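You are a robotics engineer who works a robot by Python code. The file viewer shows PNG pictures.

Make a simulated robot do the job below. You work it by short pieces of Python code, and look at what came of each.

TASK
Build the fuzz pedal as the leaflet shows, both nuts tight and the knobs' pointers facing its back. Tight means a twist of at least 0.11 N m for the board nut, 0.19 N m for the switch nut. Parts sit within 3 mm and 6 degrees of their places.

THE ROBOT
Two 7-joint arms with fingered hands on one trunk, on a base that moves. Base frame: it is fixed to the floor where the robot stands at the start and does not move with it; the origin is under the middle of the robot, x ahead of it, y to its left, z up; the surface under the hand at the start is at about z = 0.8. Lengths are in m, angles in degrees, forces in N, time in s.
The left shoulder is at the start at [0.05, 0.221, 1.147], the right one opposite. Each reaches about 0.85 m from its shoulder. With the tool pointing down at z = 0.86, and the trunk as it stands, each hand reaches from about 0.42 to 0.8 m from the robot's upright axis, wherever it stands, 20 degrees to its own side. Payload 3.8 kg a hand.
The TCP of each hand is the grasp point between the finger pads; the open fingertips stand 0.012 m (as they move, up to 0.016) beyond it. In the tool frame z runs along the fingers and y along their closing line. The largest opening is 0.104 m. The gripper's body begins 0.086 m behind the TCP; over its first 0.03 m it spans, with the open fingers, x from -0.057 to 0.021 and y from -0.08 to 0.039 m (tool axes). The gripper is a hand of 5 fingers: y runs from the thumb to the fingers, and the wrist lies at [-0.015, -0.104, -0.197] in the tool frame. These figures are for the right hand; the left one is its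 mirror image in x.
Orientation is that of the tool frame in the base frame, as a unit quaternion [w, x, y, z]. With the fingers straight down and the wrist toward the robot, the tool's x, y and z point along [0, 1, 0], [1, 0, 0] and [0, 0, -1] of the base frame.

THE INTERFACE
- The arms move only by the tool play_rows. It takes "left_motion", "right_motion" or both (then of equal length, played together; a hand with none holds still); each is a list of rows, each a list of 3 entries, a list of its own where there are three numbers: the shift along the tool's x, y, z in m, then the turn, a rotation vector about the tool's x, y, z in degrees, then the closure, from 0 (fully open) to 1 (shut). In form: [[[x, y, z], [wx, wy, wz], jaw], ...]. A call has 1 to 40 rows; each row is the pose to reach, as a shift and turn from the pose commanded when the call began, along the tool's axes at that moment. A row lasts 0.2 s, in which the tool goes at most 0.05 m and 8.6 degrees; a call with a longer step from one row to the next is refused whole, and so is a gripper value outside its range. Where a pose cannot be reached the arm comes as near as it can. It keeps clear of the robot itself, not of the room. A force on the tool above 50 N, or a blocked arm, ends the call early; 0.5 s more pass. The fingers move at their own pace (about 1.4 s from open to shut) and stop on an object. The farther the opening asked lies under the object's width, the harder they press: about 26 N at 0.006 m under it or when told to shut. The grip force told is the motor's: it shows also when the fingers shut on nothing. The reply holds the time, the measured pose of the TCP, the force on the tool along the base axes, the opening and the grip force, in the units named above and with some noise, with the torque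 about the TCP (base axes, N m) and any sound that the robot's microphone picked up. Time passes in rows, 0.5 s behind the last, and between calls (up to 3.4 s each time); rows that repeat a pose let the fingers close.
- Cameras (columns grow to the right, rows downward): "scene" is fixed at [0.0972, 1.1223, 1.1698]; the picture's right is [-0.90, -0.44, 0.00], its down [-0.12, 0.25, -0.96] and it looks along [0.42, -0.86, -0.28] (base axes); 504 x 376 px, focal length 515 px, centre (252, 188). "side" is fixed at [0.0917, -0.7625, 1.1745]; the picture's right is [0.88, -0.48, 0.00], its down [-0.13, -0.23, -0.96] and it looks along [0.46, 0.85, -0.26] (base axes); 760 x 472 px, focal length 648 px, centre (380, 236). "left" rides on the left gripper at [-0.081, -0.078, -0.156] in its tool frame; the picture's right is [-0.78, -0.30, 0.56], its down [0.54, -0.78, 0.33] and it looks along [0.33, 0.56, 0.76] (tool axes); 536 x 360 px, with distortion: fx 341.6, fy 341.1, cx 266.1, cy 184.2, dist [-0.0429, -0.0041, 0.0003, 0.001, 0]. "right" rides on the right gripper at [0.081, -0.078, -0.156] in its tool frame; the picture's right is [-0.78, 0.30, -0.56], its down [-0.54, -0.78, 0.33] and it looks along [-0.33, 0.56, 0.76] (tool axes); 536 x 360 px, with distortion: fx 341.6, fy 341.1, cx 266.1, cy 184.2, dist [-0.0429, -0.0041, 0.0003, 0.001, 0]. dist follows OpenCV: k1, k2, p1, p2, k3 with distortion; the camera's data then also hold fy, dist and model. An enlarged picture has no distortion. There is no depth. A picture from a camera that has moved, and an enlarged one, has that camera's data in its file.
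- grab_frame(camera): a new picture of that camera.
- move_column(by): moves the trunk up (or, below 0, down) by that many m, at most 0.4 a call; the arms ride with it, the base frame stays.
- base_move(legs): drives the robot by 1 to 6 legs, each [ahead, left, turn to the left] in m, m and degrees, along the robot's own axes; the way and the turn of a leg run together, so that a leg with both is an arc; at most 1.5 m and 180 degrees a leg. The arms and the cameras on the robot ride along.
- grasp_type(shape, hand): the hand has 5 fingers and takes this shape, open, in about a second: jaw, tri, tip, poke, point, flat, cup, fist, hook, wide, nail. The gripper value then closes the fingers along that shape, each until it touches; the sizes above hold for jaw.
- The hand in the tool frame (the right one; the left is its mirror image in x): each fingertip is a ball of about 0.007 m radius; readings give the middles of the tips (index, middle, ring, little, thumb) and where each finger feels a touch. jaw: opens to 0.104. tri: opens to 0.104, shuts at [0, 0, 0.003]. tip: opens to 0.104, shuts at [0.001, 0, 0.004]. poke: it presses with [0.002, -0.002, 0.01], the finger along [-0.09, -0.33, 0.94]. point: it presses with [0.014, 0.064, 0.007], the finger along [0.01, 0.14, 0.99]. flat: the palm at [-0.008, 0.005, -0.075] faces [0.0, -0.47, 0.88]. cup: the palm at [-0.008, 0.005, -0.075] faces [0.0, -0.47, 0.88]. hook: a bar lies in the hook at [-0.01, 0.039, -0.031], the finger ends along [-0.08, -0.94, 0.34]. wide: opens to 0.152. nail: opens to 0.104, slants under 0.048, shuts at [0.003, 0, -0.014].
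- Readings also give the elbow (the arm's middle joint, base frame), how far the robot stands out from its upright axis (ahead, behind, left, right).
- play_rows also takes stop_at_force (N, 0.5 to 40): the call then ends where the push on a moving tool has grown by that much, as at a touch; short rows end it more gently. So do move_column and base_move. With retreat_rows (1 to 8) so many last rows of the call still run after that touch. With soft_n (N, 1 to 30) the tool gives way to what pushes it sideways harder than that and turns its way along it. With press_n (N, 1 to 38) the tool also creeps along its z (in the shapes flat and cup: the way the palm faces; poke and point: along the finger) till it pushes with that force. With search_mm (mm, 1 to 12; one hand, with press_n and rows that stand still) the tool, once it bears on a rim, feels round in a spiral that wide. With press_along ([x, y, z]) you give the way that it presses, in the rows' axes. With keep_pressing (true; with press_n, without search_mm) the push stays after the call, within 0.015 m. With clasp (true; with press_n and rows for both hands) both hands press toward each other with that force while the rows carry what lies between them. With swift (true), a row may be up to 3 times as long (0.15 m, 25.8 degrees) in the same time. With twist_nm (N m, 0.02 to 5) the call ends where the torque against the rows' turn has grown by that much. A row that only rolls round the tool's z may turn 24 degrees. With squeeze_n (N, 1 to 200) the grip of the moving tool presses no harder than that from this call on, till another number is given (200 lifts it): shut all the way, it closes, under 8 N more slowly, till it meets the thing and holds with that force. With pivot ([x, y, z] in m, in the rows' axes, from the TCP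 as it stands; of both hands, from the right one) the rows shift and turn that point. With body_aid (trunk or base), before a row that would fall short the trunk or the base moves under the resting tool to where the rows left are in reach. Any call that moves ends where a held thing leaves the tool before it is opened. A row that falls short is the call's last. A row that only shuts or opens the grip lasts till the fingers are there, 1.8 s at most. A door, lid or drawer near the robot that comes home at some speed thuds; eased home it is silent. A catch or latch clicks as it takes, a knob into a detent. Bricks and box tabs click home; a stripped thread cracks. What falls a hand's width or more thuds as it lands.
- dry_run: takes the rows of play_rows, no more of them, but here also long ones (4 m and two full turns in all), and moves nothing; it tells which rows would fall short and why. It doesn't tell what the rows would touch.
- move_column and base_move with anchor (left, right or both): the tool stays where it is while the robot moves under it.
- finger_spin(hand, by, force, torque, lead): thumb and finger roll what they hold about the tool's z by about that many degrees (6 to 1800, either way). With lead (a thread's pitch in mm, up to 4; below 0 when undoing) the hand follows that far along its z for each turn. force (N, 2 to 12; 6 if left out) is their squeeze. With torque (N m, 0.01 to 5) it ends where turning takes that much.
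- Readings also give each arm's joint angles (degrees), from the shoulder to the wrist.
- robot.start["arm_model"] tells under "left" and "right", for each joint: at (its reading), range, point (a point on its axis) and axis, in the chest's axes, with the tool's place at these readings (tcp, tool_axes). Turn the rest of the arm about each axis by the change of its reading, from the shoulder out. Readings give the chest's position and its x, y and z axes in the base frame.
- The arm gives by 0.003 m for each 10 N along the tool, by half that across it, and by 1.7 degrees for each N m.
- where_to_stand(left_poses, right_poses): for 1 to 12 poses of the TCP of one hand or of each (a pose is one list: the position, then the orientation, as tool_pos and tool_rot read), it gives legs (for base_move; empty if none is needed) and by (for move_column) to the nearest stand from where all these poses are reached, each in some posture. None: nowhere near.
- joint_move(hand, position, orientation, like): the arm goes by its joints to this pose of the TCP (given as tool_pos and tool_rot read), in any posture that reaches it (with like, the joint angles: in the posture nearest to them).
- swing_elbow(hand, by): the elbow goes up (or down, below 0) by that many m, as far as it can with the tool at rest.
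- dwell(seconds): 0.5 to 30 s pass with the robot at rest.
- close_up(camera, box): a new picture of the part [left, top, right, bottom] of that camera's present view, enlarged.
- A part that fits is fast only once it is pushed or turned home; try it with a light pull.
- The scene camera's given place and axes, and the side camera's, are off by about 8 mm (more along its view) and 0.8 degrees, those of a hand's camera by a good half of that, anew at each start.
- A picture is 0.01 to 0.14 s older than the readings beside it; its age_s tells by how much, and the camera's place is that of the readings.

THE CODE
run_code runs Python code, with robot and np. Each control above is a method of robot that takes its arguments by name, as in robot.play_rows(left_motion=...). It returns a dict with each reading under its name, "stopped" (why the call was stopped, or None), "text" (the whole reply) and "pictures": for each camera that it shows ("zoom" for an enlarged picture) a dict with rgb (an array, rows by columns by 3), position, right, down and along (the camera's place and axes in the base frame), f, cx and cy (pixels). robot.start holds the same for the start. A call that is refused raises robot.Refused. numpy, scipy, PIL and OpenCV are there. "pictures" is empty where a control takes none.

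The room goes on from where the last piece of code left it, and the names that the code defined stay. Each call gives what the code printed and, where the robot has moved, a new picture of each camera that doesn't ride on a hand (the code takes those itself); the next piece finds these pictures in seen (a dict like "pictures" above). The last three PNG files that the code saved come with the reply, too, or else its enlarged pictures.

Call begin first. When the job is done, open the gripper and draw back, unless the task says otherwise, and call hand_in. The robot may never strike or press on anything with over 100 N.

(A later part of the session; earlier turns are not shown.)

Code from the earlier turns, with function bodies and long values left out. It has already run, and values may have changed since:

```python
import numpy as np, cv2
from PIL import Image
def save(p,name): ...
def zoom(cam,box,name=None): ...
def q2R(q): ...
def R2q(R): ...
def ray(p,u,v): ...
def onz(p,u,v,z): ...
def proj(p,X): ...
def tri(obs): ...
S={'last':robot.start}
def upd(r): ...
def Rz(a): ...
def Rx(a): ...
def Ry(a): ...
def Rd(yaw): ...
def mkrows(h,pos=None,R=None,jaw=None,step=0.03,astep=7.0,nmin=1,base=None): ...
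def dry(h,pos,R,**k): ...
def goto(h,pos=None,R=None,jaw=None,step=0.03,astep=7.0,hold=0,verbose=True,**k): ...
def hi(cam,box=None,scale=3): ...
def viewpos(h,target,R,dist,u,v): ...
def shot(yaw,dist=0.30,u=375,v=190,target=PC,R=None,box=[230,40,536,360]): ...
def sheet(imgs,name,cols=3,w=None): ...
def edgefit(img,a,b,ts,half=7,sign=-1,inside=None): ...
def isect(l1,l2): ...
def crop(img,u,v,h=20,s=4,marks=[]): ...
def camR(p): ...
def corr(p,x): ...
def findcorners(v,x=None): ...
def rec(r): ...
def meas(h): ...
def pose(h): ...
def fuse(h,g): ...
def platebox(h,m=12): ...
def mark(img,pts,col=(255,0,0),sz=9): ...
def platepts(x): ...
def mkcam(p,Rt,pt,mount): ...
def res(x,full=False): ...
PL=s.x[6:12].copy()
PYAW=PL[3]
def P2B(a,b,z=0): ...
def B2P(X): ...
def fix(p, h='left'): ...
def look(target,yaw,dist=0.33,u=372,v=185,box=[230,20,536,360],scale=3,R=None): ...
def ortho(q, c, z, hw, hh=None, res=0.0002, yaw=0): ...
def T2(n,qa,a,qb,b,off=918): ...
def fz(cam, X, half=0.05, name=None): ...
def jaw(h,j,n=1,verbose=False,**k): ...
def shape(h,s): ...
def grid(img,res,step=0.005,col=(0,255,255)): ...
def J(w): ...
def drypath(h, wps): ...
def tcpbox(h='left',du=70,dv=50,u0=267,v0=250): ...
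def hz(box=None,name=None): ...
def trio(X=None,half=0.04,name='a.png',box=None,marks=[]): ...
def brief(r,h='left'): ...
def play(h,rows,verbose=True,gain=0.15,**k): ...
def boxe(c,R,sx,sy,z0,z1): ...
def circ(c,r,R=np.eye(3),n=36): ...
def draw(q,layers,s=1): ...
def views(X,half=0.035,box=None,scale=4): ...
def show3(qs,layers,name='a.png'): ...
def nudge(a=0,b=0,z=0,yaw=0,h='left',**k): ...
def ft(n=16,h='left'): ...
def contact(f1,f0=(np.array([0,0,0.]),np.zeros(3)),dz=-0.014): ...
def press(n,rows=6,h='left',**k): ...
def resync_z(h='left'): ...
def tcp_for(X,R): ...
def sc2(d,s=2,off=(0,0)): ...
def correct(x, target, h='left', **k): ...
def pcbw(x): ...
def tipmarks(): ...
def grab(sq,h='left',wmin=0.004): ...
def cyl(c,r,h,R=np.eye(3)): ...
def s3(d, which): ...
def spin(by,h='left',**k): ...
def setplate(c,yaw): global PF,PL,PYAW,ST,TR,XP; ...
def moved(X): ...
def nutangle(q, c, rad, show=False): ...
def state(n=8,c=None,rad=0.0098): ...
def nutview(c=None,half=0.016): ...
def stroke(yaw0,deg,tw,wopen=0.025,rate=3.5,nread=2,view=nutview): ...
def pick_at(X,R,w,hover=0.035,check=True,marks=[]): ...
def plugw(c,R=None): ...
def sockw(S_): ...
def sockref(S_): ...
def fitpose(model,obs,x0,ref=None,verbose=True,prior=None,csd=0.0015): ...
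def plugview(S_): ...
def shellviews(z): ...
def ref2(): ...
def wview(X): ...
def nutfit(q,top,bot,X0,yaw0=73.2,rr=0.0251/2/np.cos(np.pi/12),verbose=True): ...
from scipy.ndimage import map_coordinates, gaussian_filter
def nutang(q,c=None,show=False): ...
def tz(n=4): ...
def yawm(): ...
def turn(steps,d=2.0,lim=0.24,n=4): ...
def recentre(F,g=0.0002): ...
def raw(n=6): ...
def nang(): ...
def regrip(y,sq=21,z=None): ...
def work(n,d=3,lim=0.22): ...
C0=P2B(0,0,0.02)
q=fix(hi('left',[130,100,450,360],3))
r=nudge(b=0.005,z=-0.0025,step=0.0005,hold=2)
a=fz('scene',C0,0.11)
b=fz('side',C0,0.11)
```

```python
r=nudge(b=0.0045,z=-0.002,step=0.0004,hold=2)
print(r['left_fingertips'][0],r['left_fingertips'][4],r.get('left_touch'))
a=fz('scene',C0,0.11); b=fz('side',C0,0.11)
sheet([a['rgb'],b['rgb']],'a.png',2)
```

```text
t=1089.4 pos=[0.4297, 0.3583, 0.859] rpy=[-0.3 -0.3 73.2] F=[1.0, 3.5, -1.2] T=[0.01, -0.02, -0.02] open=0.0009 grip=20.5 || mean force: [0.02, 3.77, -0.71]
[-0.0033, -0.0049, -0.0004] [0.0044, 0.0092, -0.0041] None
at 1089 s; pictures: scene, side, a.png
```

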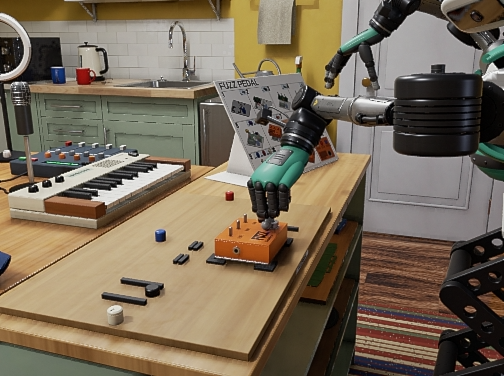

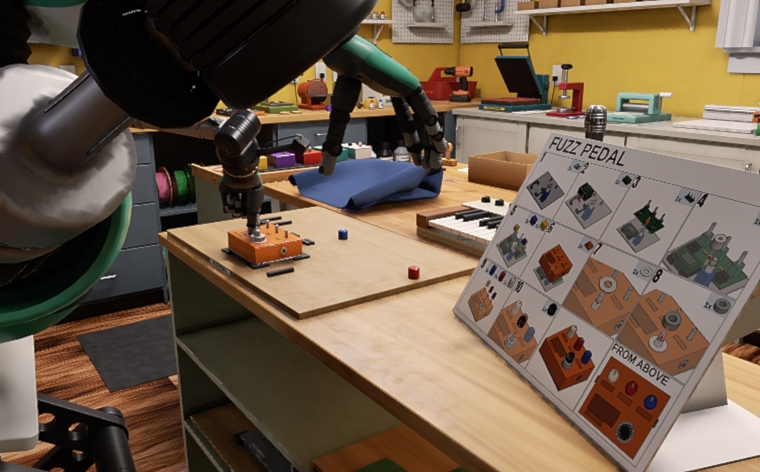

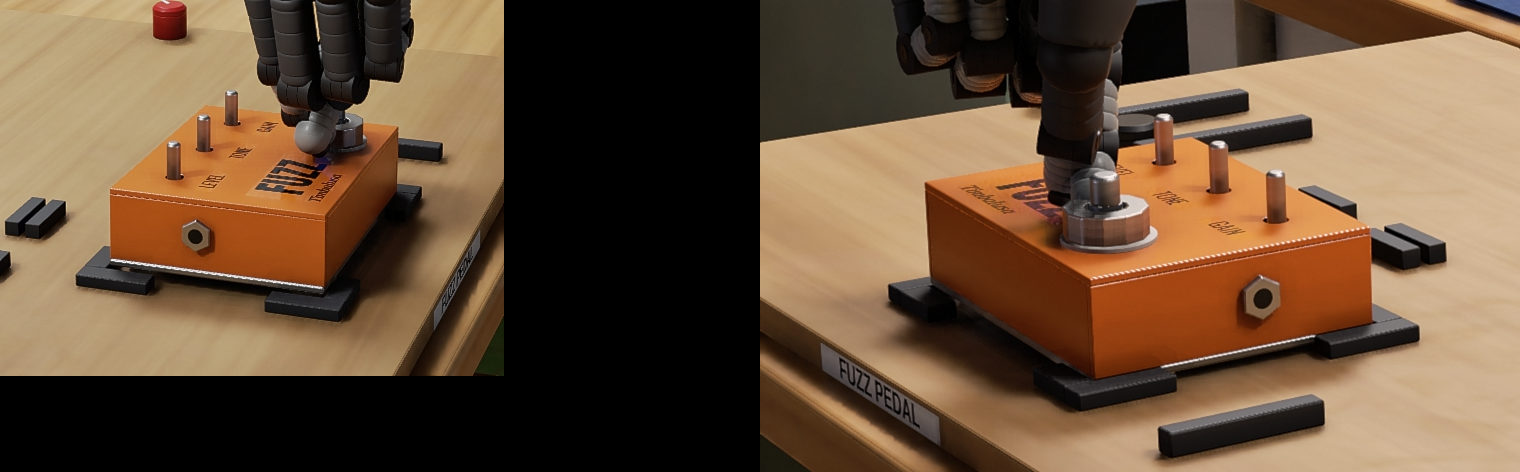

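```python
r=nudge(b=0.007,z=0,step=0.0004,hold=2)
print(r['left_fingertips'][0],r['left_fingertips'][4],r.get('left_touch'))
if np.linalg.norm(r['left_mean force'])<1.2:
    r=nudge(b=0.003,z=0.004,step=0.001,verbose=False)
    r=nudge(z=0.04,step=0.005,hold=1)
    r=jaw('left',J(0.04),5,verbose=True,squeeze_n=8); print(r['left_fingertips'])
a=fz('scene',C0,0.11); b=fz('side',C0,0.11)
Image.fromarray(draw(a,[],2)).save('a.png'); Image.fromarray(draw(b,[],2)).save('b.png')
```

```text
t=1093.9 pos=[0.4287, 0.3659, 0.8603] rpy=[-0.3 -0.3 73.2] F=[0.0, 0.5, 1.1] T=[-0.03, 0.0, 0.01] open=0.0 grip=20.7 || mean force: [0.27, 0.6, -0.08]
[-0.0044, -0.0081, -0.0015] [0.0029, 0.0075, -0.0032] None
t=1097.5 pos=[0.4292, 0.3666, 0.9038] rpy=[-0.3 -0.3 73.2] F=[0.7, 0.0, -1.2] T=[0.0, -0.02, 0.03] open=0.0 grip=21.4
t=1099.5 pos=[0.4292, 0.3665, 0.9036] rpy=[-0.2 -0.4 73.2] F=[0.1, -0.2, 0.9] T=[0.01, -0.02, -0.02] open=0.0411 grip=0.1 || mean force: [0.13, -0.01, 0.12]
[[0.0002, 0.0269, 0.0041], [0.0089, -0.003, -0.0474], [0.0257, -0.0067, -0.0556], [0.036, -0.0079, -0.062], [0.0001, -0.0281, 0.0025]]
at 1100 s; pictures: scene, side, a.png, b.png
```

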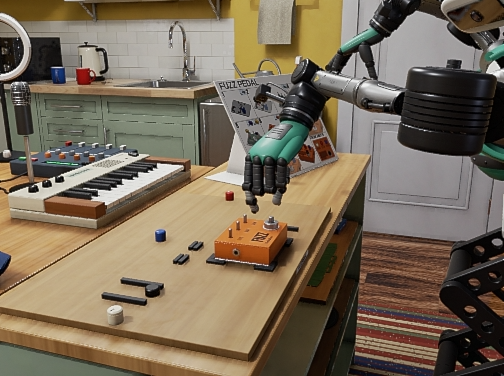

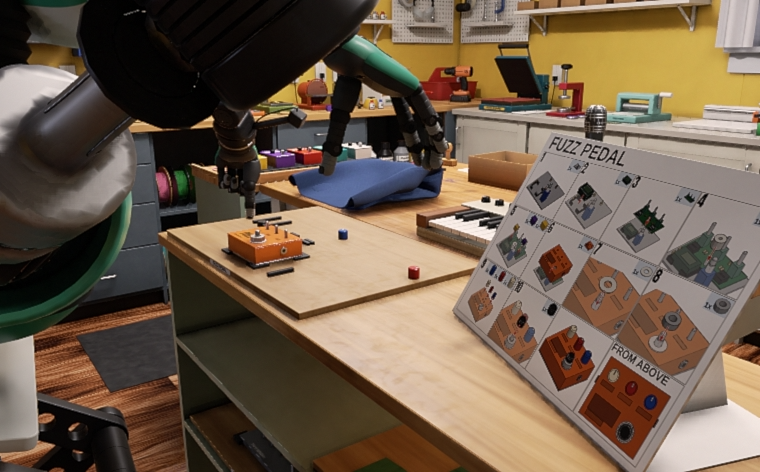

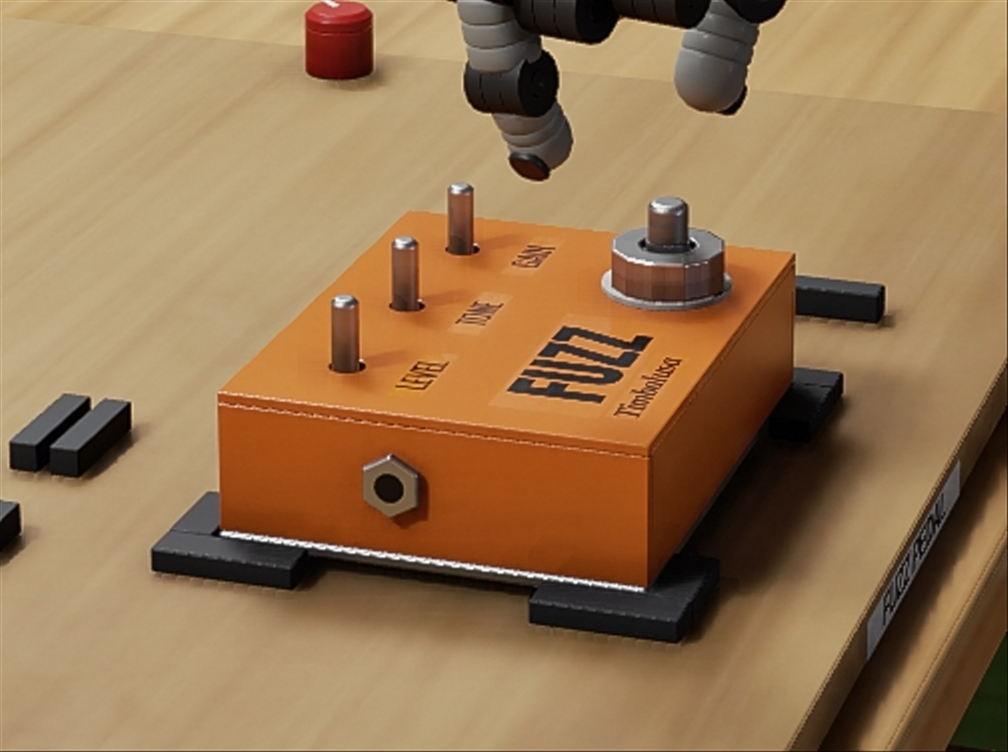

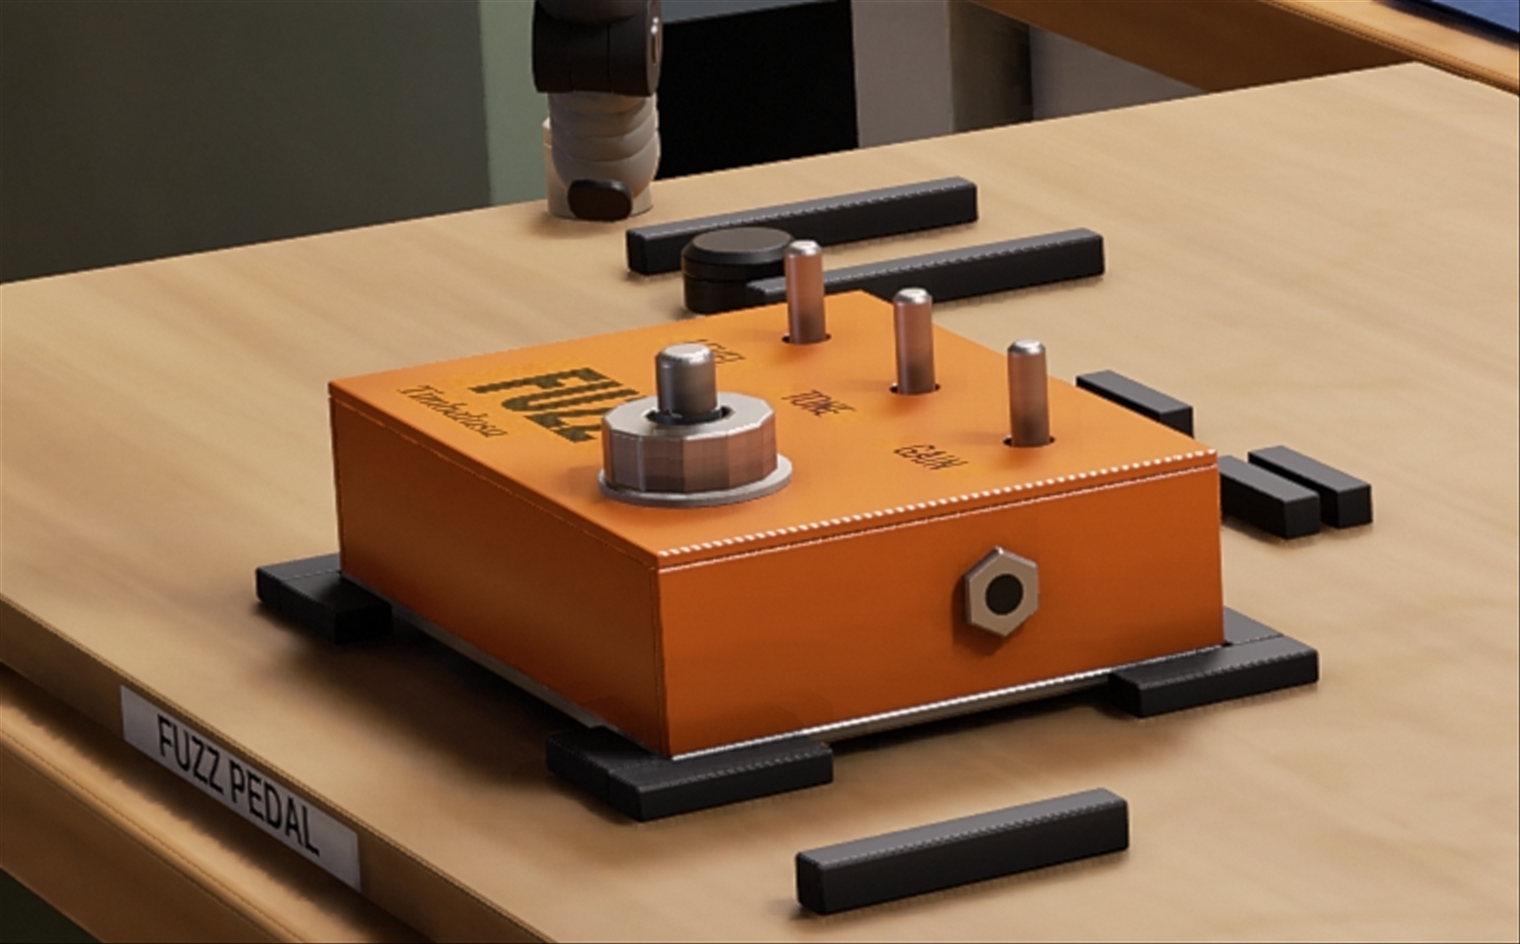

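```python
R=Rd(75); r=goto('left',np.array([0.425,0.345,0.925]),R,step=0.01,hold=3)
q=fix(hi('left',[200,90,460,340],3)); save(q,'h.png')
M=dict(sL=(0.0261,0.0376,0.0472),sM=(0.026,-0.0004,0.0472),sR=(0.0259,-0.0384,0.0472),sw=(-0.0265,-0.028,0.0514))
for k,v in M.items(): print(k,np.round(proj(q,P2B(*v))),np.round(proj(a,P2B(*v))*2),np.round(proj(b,P2B(*v))*2))
```

```text
t=1101.1 pos=[0.4249, 0.3419, 0.9237] rpy=[ 0.5 -0.3 74.7] F=[-0.2, 0.2, 0.6] T=[0.0, 0.03, 0.01] open=0.0411 grip=0.0 || mean force: [-0.26, 0.11, 0.16]
sL [328. 183.] [326. 306.] [799. 236.]
sM [430. 255.] [390. 247.] [904. 284.]
sR [556. 344.] [449. 193.] [1014.  334.]
sw [363. 498.] [657. 212.] [671. 342.]
at 1101 s; pictures: scene, side, h.png
```

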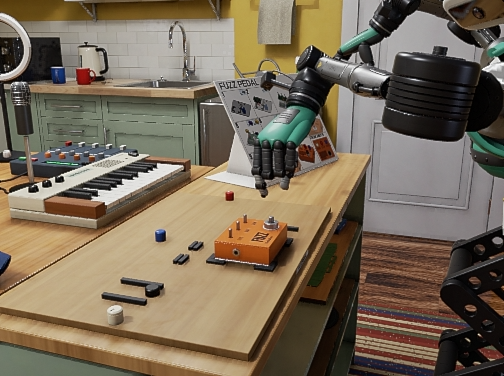

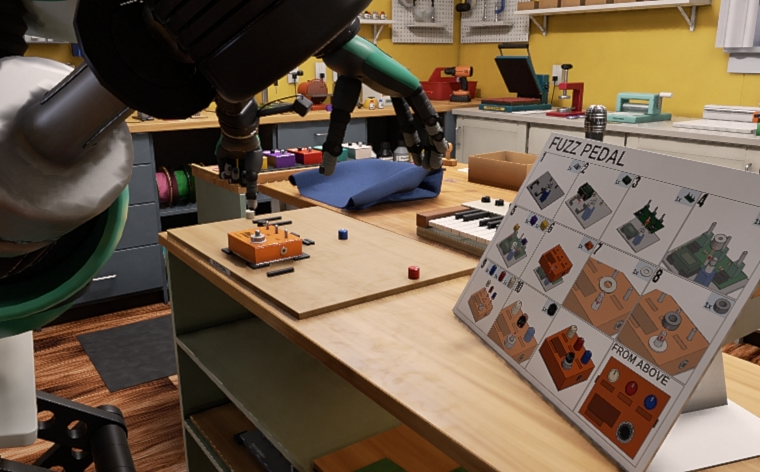

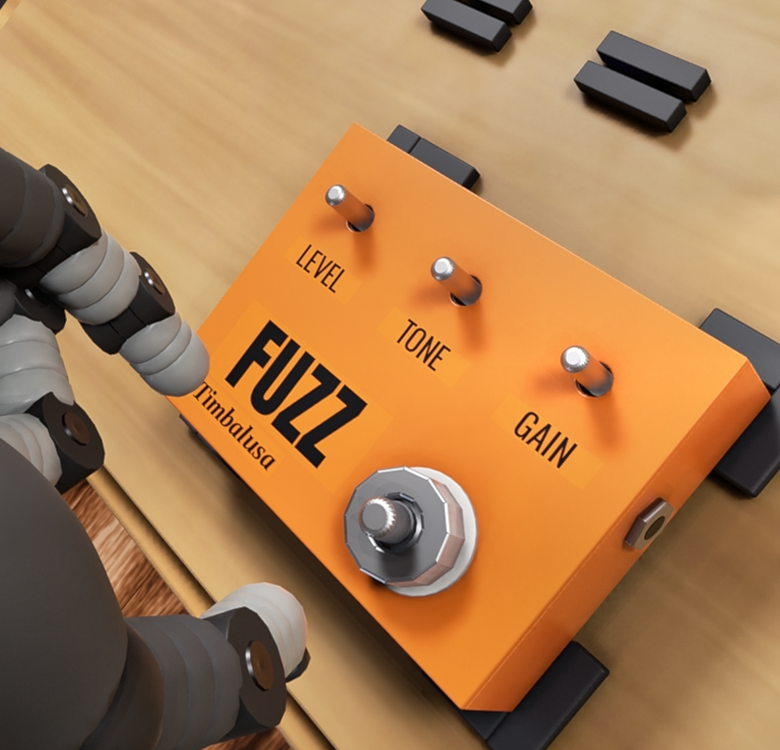

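```python
M.update(tBL=(0.0445,0.0595,0.0327),tBR=(0.0445,-0.0595,0.0327),tFR=(-0.0445,-0.0595,0.0327),tFL=(-0.0445,0.0595,0.0327))
oh=dict(sL=(335,193),sM=(442,266),sR=(573,357),sw=(375,516))
os_=sc2(dict(sL=(344,299),sM=(404,240),sR=(460,186),sw=(668,204)))
od=sc2(dict(sL=(803,244),sM=(912,292),sR=(1026,344),sw=(685,351)))
x=fitpose(M,[(q,oh,{},1.0),(a,os_,{},0.7),(b,od,{},0.7)],np.zeros(6),prior=[1,1,1,100,100,100])
# shell corners
for nm,pts in dict(BL=[(q,(354,124)),(a,(219/2,392/2)),(b,(861/2,291/2))],BR=[(q,(748,358)),(a,(407/2,211/2)),(b,(1216/2,451/2))],FR=[(q,(462,709)),(a,(795/2,253/2)),(b,(657/2,554/2))],FL=[(a,(650/2,447/2)),(b,(329/2,381/2))]).items():
    print(nm,[np.round(B2P(onz(c_,uv,0.8189+0.0327))*1000,1) for c_,uv in pts])
```

```text
pos mm [-1.34 -5.55  0.59] rot [0.1  0.36 0.78] sd [0.95 1.28 1.02] [0.2  0.25 0.14] cam [-0.3 -0.  -1.4  0.2  0.1  0.6  0.1 -0.   0.6] rms 0.41 max 1.0
Traceback (most recent call last):
  File "code148", line 8, in <module>
    print(nm,[np.round(B2P(onz(c_,uv,0.8189+0.0327))*1000,1) for c_,uv in pts])
                           ~~~^^^^^^^^^^^^^^^^^^^^^
TypeError: onz() missing 1 required positional argument: 'z'
at 1101 s; pictures: none, as the robot has not moved
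```

```python
for nm,pts in dict(BL=[(q,(354,124)),(a,(219/2,392/2)),(b,(861/2,291/2))],BR=[(q,(748,358)),(a,(407/2,211/2)),(b,(1216/2,451/2))],FR=[(q,(462,709)),(a,(795/2,253/2)),(b,(657/2,554/2))],FL=[(a,(650/2,447/2)),(b,(329/2,381/2))]).items():
    print(nm,[np.round(B2P(onz(c_,*uv,0.8189+0.0327))*1000,1) for c_,uv in pts])
PLold=PL.copy(); PYold=PYAW; Cold=P2B(0,0,0)
cn=P2B(x[0],x[1],0); setplate(cn,PYAW+x[5]); print(PL,PYAW)
def mv2(X): return P2B(0,0,0)+Rz(PYAW-PYold)@(np.array(X)-Cold)
STP=P2B(-0.0265,-0.028,0.0432); BC=P2B(-0.0265,-0.028,0.0410); SW=P2B(-0.0265,-0.028,0.0514)
uv=proj(q,STP)/3+[200,90]; qq=fix(zoom('left',[uv[0]-45,uv[1]-30,uv[0]+45,uv[1]+30]))
th,cc,o=nutang(qq); Image.fromarray(o).save('c.png')
```

```text
BL [array([44.6, 54.6, 32.7]), array([43.2, 55.9, 32.7]), array([42.9, 50.6, 32.7])]
BR [array([ 46.7, -65.6,  32.7]), array([ 45.4, -62.7,  32.7]), array([ 43.9, -69.4,  32.7])]
FR [array([-47.7, -66.9,  32.7]), array([-49.1, -61.4,  32.7]), array([-50.3, -72.6,  32.7])]
FL [array([-51.2,  57.6,  32.7]), array([-51.8,  46.2,  32.7])]
[0.4531 0.371  0.8189 7.664  0.094  0.1205] 7.664017599507701
flat normal mod 30: 23.0 centre off mm 0.4 0.0
at 1101 s; pictures: c.png
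```

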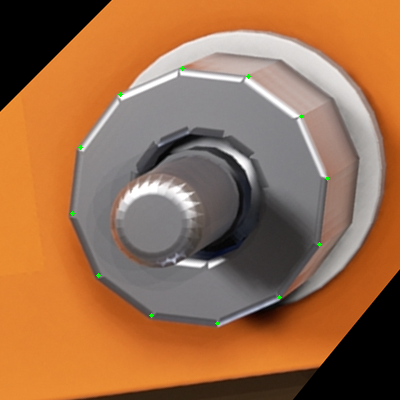

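```python
HE=[]
def upd(r):
    if 'left_tool_pos' in r: S['last']=r
    h=[l for l in r.get('text','').split('\n') if 'heard' in l]
    if h: HE.append((r.get('t'),h)); print('  SOUND',r.get('t'),h)
    return r
R=Rd(84)
r=goto('left',tcp_for(BC+[0,0,0.025],R),R,jaw=J(0.034),step=0.008,astep=3,hold=2,verbose=False)
r=goto('left',tcp_for(BC+[0,0,0.003],R),step=0.002,stop_at_force=2,hold=2)
q=fix(zoom('left',[225,205,335,295])); th,cc,o=nutang(q)
p,R=pose('left'); t=tcp_for(cc,R)
goto('left',np.r_[t[:2],p[2]],step=0.001,hold=1,gain=0,verbose=False)
r=nudge(z=-0.007,step=0.0007,stop_at_force=2,hold=1)
for s in (8,15,21):
    r=jaw('left',J(0.016),3,squeeze_n=s); print('grip',r['left_opening'],r['left_gripper_force'],r['left_mean force'],r.get('left_touch'))
qs=wview(BC)
```

```text
t=1105.4 pos=[0.429, 0.339, 0.8653] rpy=[ 0.4 -0.3 83.9] F=[0.1, -0.3, 0.7] T=[0.01, 0.01, 0.0] open=0.0332 grip=0.0 || mean force: [0.31, -0.7, 0.34]
flat normal mod 30: 25.0 centre off mm -0.6000000000000001 -0.4
t=1108.2 pos=[0.4296, 0.3378, 0.8619] rpy=[ 0.4 -0.3 83.9] F=[0.4, 1.0, 1.9] T=[0.04, 0.0, 0.02] open=0.0336 grip=0.2 || touch: [[-0.0025, 0.0267, 0.0118], -, -, -, -] | stopped in row 9 (left hand): FORCE
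grip 0.0211 7.9 [0.0, 1.36, 2.19] [[-0.0008, 0.0154, 0.0061], None, None, None, [-0.0014, -0.0123, 0.0019]]
grip 0.0199 15.0 [0.35, 2.31, 1.11] [[-0.0009, 0.014, 0.0041], None, None, None, [-0.0007, -0.0117, 0.0016]]
grip 0.0198 15.7 [0.36, 2.42, 0.76] [[-0.0006, 0.0138, 0.0053], None, None, None, [0.0001, -0.0118, 0.0022]]
at 1111 s; pictures: scene, side, h.png, a.png
```

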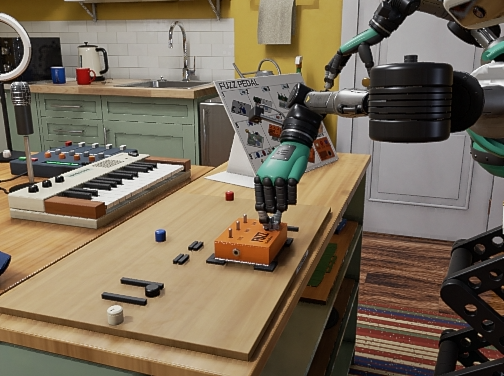

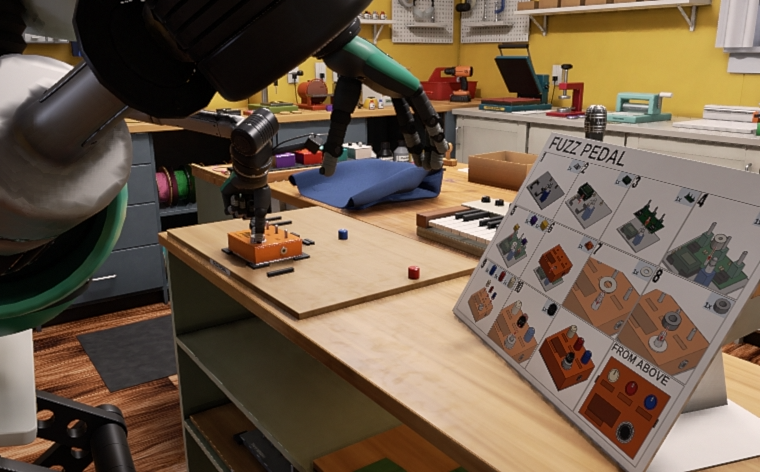

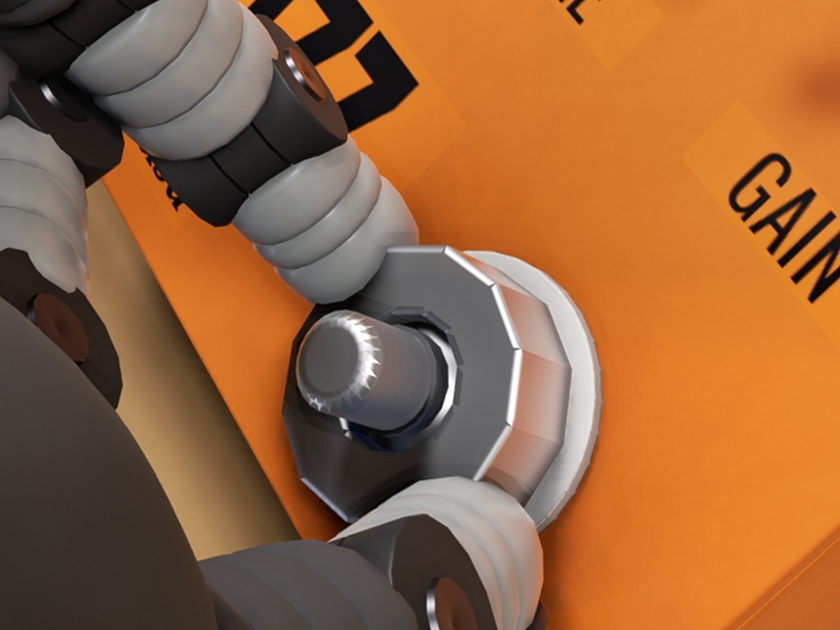

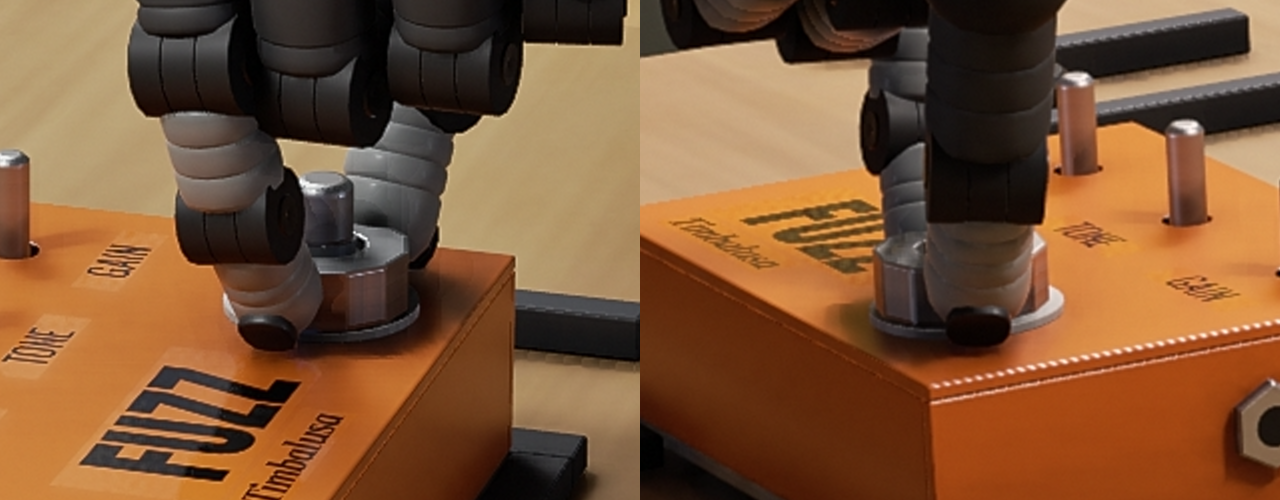

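```python
jaw('left',J(0.030),3,squeeze_n=8)
p,R=pose('left'); goto('left',p+[0,0.0005,0.001],step=0.001,hold=1,gain=0,verbose=False)
for s in (8,15,21):
    r=jaw('left',J(0.0135),3,squeeze_n=s)
print('grip',r['left_tool_pos'],r['left_opening'],r['left_gripper_force'],r['left_mean force'],r.get('left_touch'))
T,F=raw(2); nang(); tot=0
if r['left_opening']>0.0175:
  for d in (3,2.5,2,1.5,1.5,1.5,1,1):
    r=nudge(yaw=-d,astep=1.5,verbose=False); tot+=d
    if r['stopped']: print(r['stopped']); break
    T,F=raw(3); print('   ',S['last'].get('left_touch')); nang()
    if T[2]>0.21 or S['last']['left_opening']<0.017: break
    if np.hypot(*F[:2])>2.5: recentre(F)
  r=nudge(yaw=min(tot,4),astep=2,verbose=False)
r=jaw('left',J(0.034),3,verbose=True,squeeze_n=8)
nang()
qs=wview(BC)
```

```text
grip [0.429, 0.3397, 0.8633] 0.0177 19.3 [-1.98, 1.26, 0.44] [[-0.0021, 0.0129, 0.0039], None, None, None, [0.0007, -0.0114, 0.0035]]
83.9 Tz [ 0.11 -0.09] mean [ 0.025 -0.03   0.01 ] F [-2.5  1.8  0.8] sd [0.2 0.3 0.2] open 0.0178
flat normal mod 30: 24.0 centre off mm 0.4 -0.6000000000000001
81.2 Tz [ 0.11  0.01 -0.01] mean [0.013 0.01  0.037] F [-1.8  3.2  0.7] sd [0.7 0.2 0.3] open 0.0179
    [[0.0003, 0.0123, 0.0041], None, None, None, [-0.0011, -0.0123, 0.0038]]
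flat normal mod 30: 23.5 centre off mm -0.6000000000000001 0.0
78.4 Tz [0.   0.05 0.08] mean [ 0.    -0.007  0.043] F [1.1 1.1 0. ] sd [0.1 0.2 0.1] open 0.018
    [[-0.0009, 0.0131, 0.0034], None, None, None, [-0.0014, -0.0119, 0.0033]]
flat normal mod 30: 22.5 centre off mm -0.4 -0.2
76.7 Tz [0.19 0.22 0.11] mean [0.027 0.    0.173] F [-0.5  1.9  0.5] sd [0.3 0.2 0. ] open 0.0188
    [[-0.0009, 0.0121, 0.0039], None, None, None, [-0.0008, -0.0136, 0.0028]]
flat normal mod 30: 21.0 centre off mm 0.2 -0.4
74.9 Tz [0.13 0.13 0.12] mean [0.003 0.017 0.127] F [-0.1  0.7 -0. ] sd [0.5 0.3 0.3] open 0.0188
    [[-0.0021, 0.013, 0.0038], None, None, None, [-0.0012, -0.0132, 0.0033]]
flat normal mod 30: 21.0 centre off mm 0.0 -0.6000000000000001
73.6 Tz [0.15 0.18 0.15] mean [-0.003  0.04   0.16 ] F [0.3 1.9 0. ] sd [0.4 0.2 0.1] open 0.0184
    [[-0.0012, 0.0128, 0.0042], None, None, None, [-0.0006, -0.0128, 0.0021]]
flat normal mod 30: 20.5 centre off mm -0.2 -0.2
72.5 Tz [0.16 0.19 0.17] mean [0.04  0.003 0.173] F [1.1 1.8 0.4] sd [0.2 0.2 0.1] open 0.0186
    [[-0.0014, 0.0134, 0.0037], None, None, None, [-0.001, -0.0132, 0.0028]]
flat normal mod 30: 20.5 centre off mm -0.4 -0.4
70.8 Tz [-0.04  0.02  0.02] mean [-0.037  0.037  0.   ] F [-1.4  1.9  2.8] sd [1.4 3.5 3.5] open 0.0167
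    [[-0.0005, 0.0111, 0.0041], None, None, None, [0.0004, -0.0128, 0.0025]]
flat normal mod 30: 25.5 centre off mm 0.8 -2.0
t=1136.5 pos=[0.4281, 0.3394, 0.8623] rpy=[ 0.1 -0.1 75.2] F=[0.1, -1.1, -0.1] T=[-0.02, -0.04, 0.02] open=0.0316 grip=0.1 || mean force: [-1.78, -1.0, -0.26]
flat normal mod 30: 25.0 centre off mm 1.4000000000000001 -2.0
at 1137 s; pictures: scene, side, h.png, a.png
```

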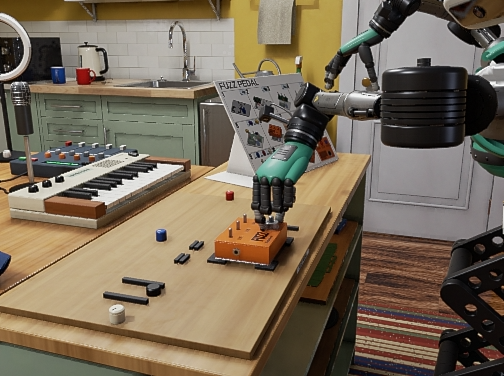

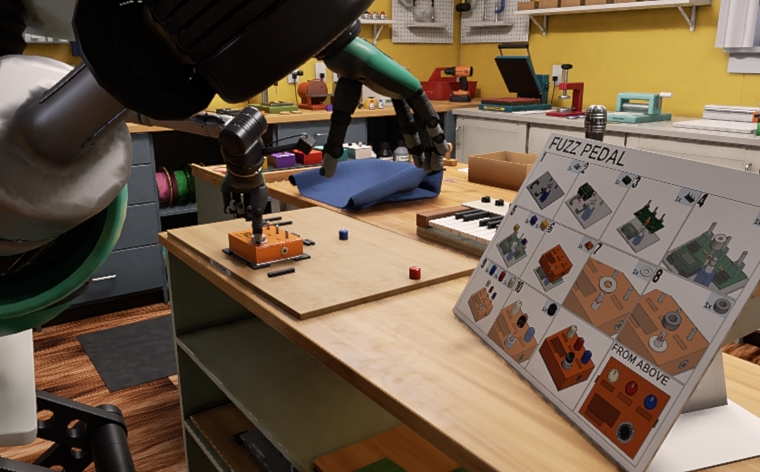

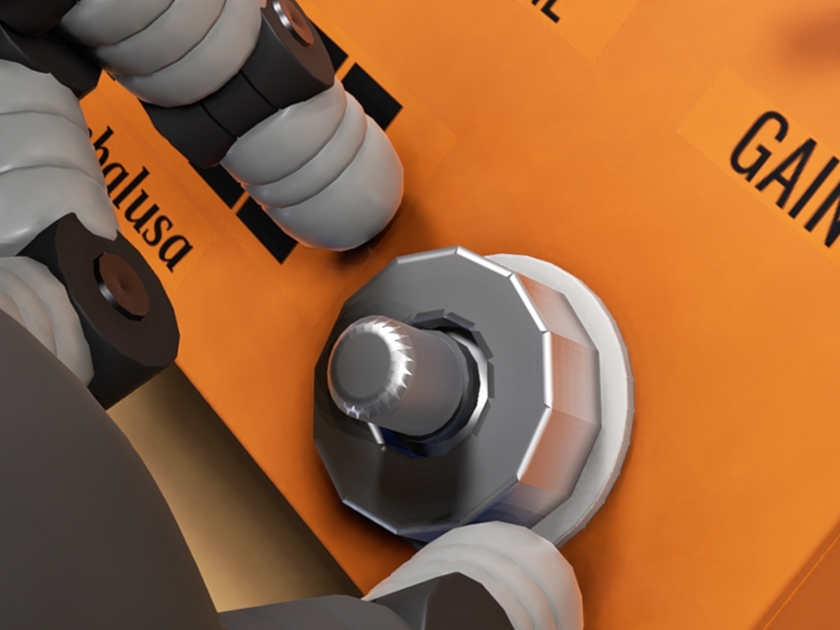

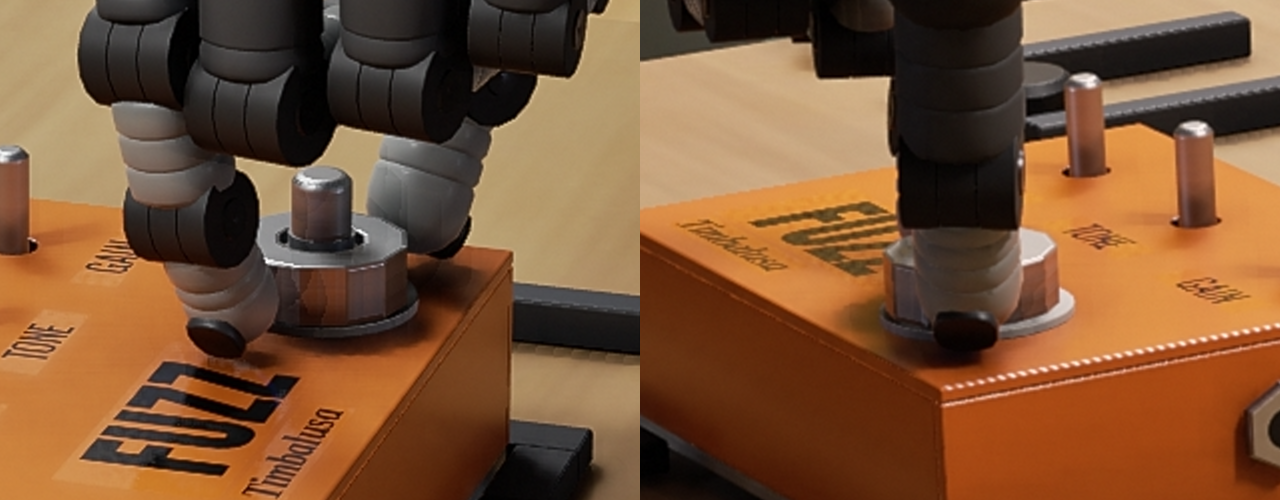

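```python
def edgeang(q,c):
    # direction of the shell's front edge near the switch
    res=0.0001; z=0.8189+0.0327; img=ortho(q,c,z,0.03,0.03,res,7.5).astype(float)
    s=gaussian_filter(img[...,0]-img[...,2]*0.3,1.5); pts=[]
    for col in range(60,540,6):
        seg=s[440:570,col]; g=seg[:-6]-seg[6:]; k=np.argmax(g)
        if g[k]>35 and img[440+k-5,col,0]>1.5*img[440+k-5,col,2]+40 and img[440+k+8,col].sum()>15: pts.append((col,440+k+3))
    pts=np.array(pts,float); best=None; rng=np.random.default_rng(0)
    for it in range(300):
        i,j=rng.choice(len(pts),2,replace=False)
        if abs(pts[i,0]-pts[j,0])<50: continue
        m=(pts[j,1]-pts[i,1])/(pts[j,0]-pts[i,0]); e=abs(pts[:,1]-pts[i,1]-m*(pts[:,0]-pts[i,0]))<1.5
        if abs(m)<0.12 and (best is None or e.sum()>best.sum()): best=e
    m=np.polyfit(pts[best,0],pts[best,1],1)[0]; o=img.astype(np.uint8)
    for p_ in pts[best]: cv2.circle(o,(int(p_[0]),int(p_[1])),1,(0,255,0),-1)
    return 7.5-np.degrees(np.arctan(m)),best.sum(),o
def rel(q,c=None):
    th,cc,o=nutang(q,c); e,n,o2=edgeang(q,cc); print('   edge',round(e,2),n,'rel',round((th-e)%30,2)); return o2,cc
o1,_=rel(qq); o2,cc=rel(qs[0]); o3,_=rel(q)
sheet([o1,o3,o2],'c.png',3)
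import glob,os; print(sorted(glob.glob('*zoom.png'))[-20:]); print(Image.open('1655_zoom.png').info if os.path.exists('1655_zoom.png') else None)
```

```text
flat normal mod 30: 23.0 centre off mm 0.4 0.0
   edge 7.5 49 rel 15.5
flat normal mod 30: 22.5 centre off mm 1.4000000000000001 -2.0
   edge 7.82 44 rel 14.68
flat normal mod 30: 25.0 centre off mm -0.6000000000000001 -0.4
   edge 7.63 54 rel 17.37
[]
None
at 1137 s; pictures: c.png
```

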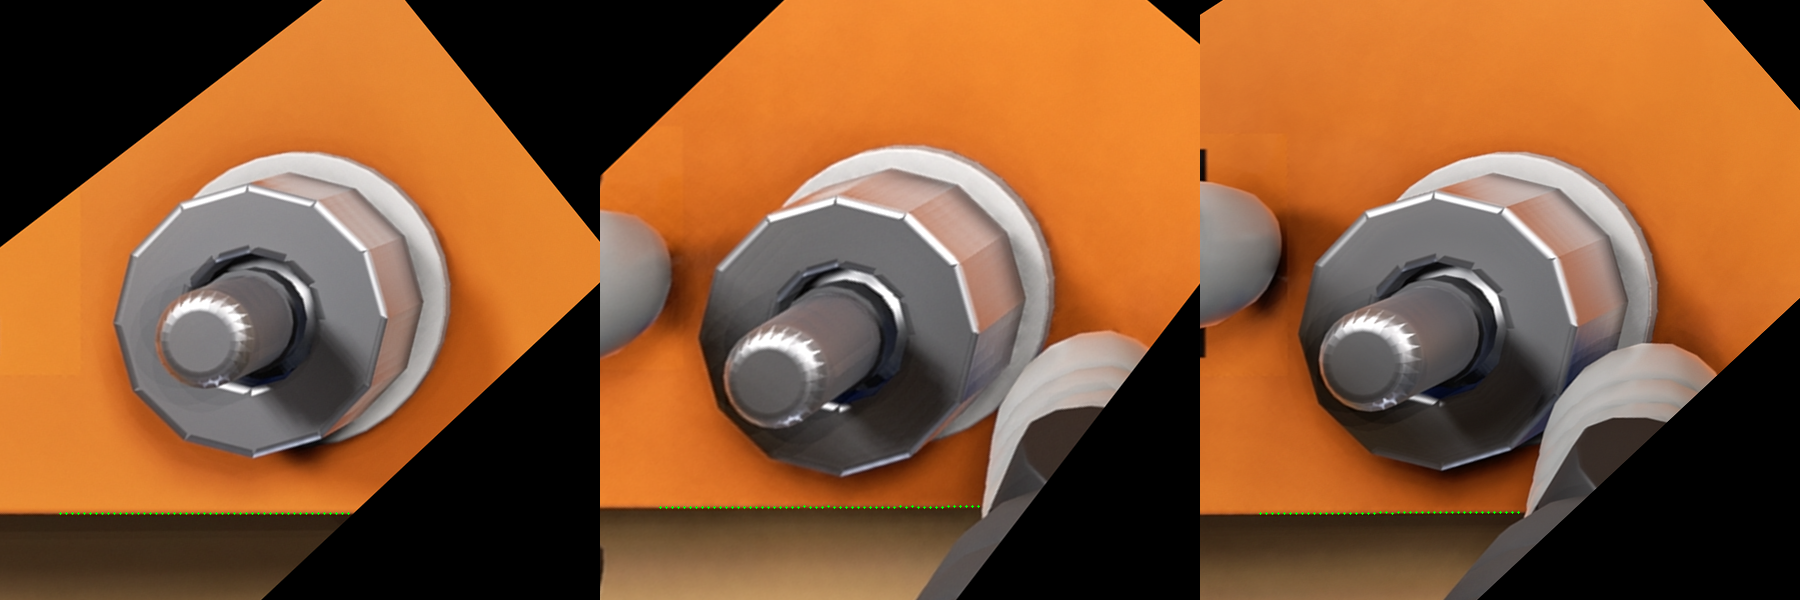

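```python
r=nudge(z=0.03,step=0.004,verbose=False)
R=Rd(60); r=goto('left',np.array([0.43,0.35,0.935]),R,jaw=J(0.045),step=0.01,astep=4,hold=3)
q=fix(hi('left',[200,90,460,340],3)); save(q,'h.png')
C0=P2B(0,0,0.03)
a=fz('scene',C0,0.065); b=fz('side',C0,0.065)
Image.fromarray(draw(a,[],2)).save('a.png'); Image.fromarray(draw(b,[],2)).save('b.png')
for k in ('sL','sM','sR','sw'): v=M[k]; print(k,np.round(proj(q,P2B(*v))),np.round(proj(a,P2B(*v))*2),np.round(proj(b,P2B(*v))*2))
```

```text
t=1140.2 pos=[0.4278, 0.3488, 0.9367] rpy=[-0.  -0.4 60.1] F=[-0.5, 0.5, 0.1] T=[0.01, -0.02, 0.0] open=0.0422 grip=0.0 || mean force: [-0.03, -0.05, 0.04]
sL [294. 269.] [244. 330.] [797. 291.]
sM [411. 311.] [335. 242.] [905. 339.]
sR [553. 363.] [420. 161.] [1019.  390.]
sw [408. 554.] [734. 188.] [676. 399.]
at 1140 s; pictures: scene, side, h.png, a.png, b.png
```

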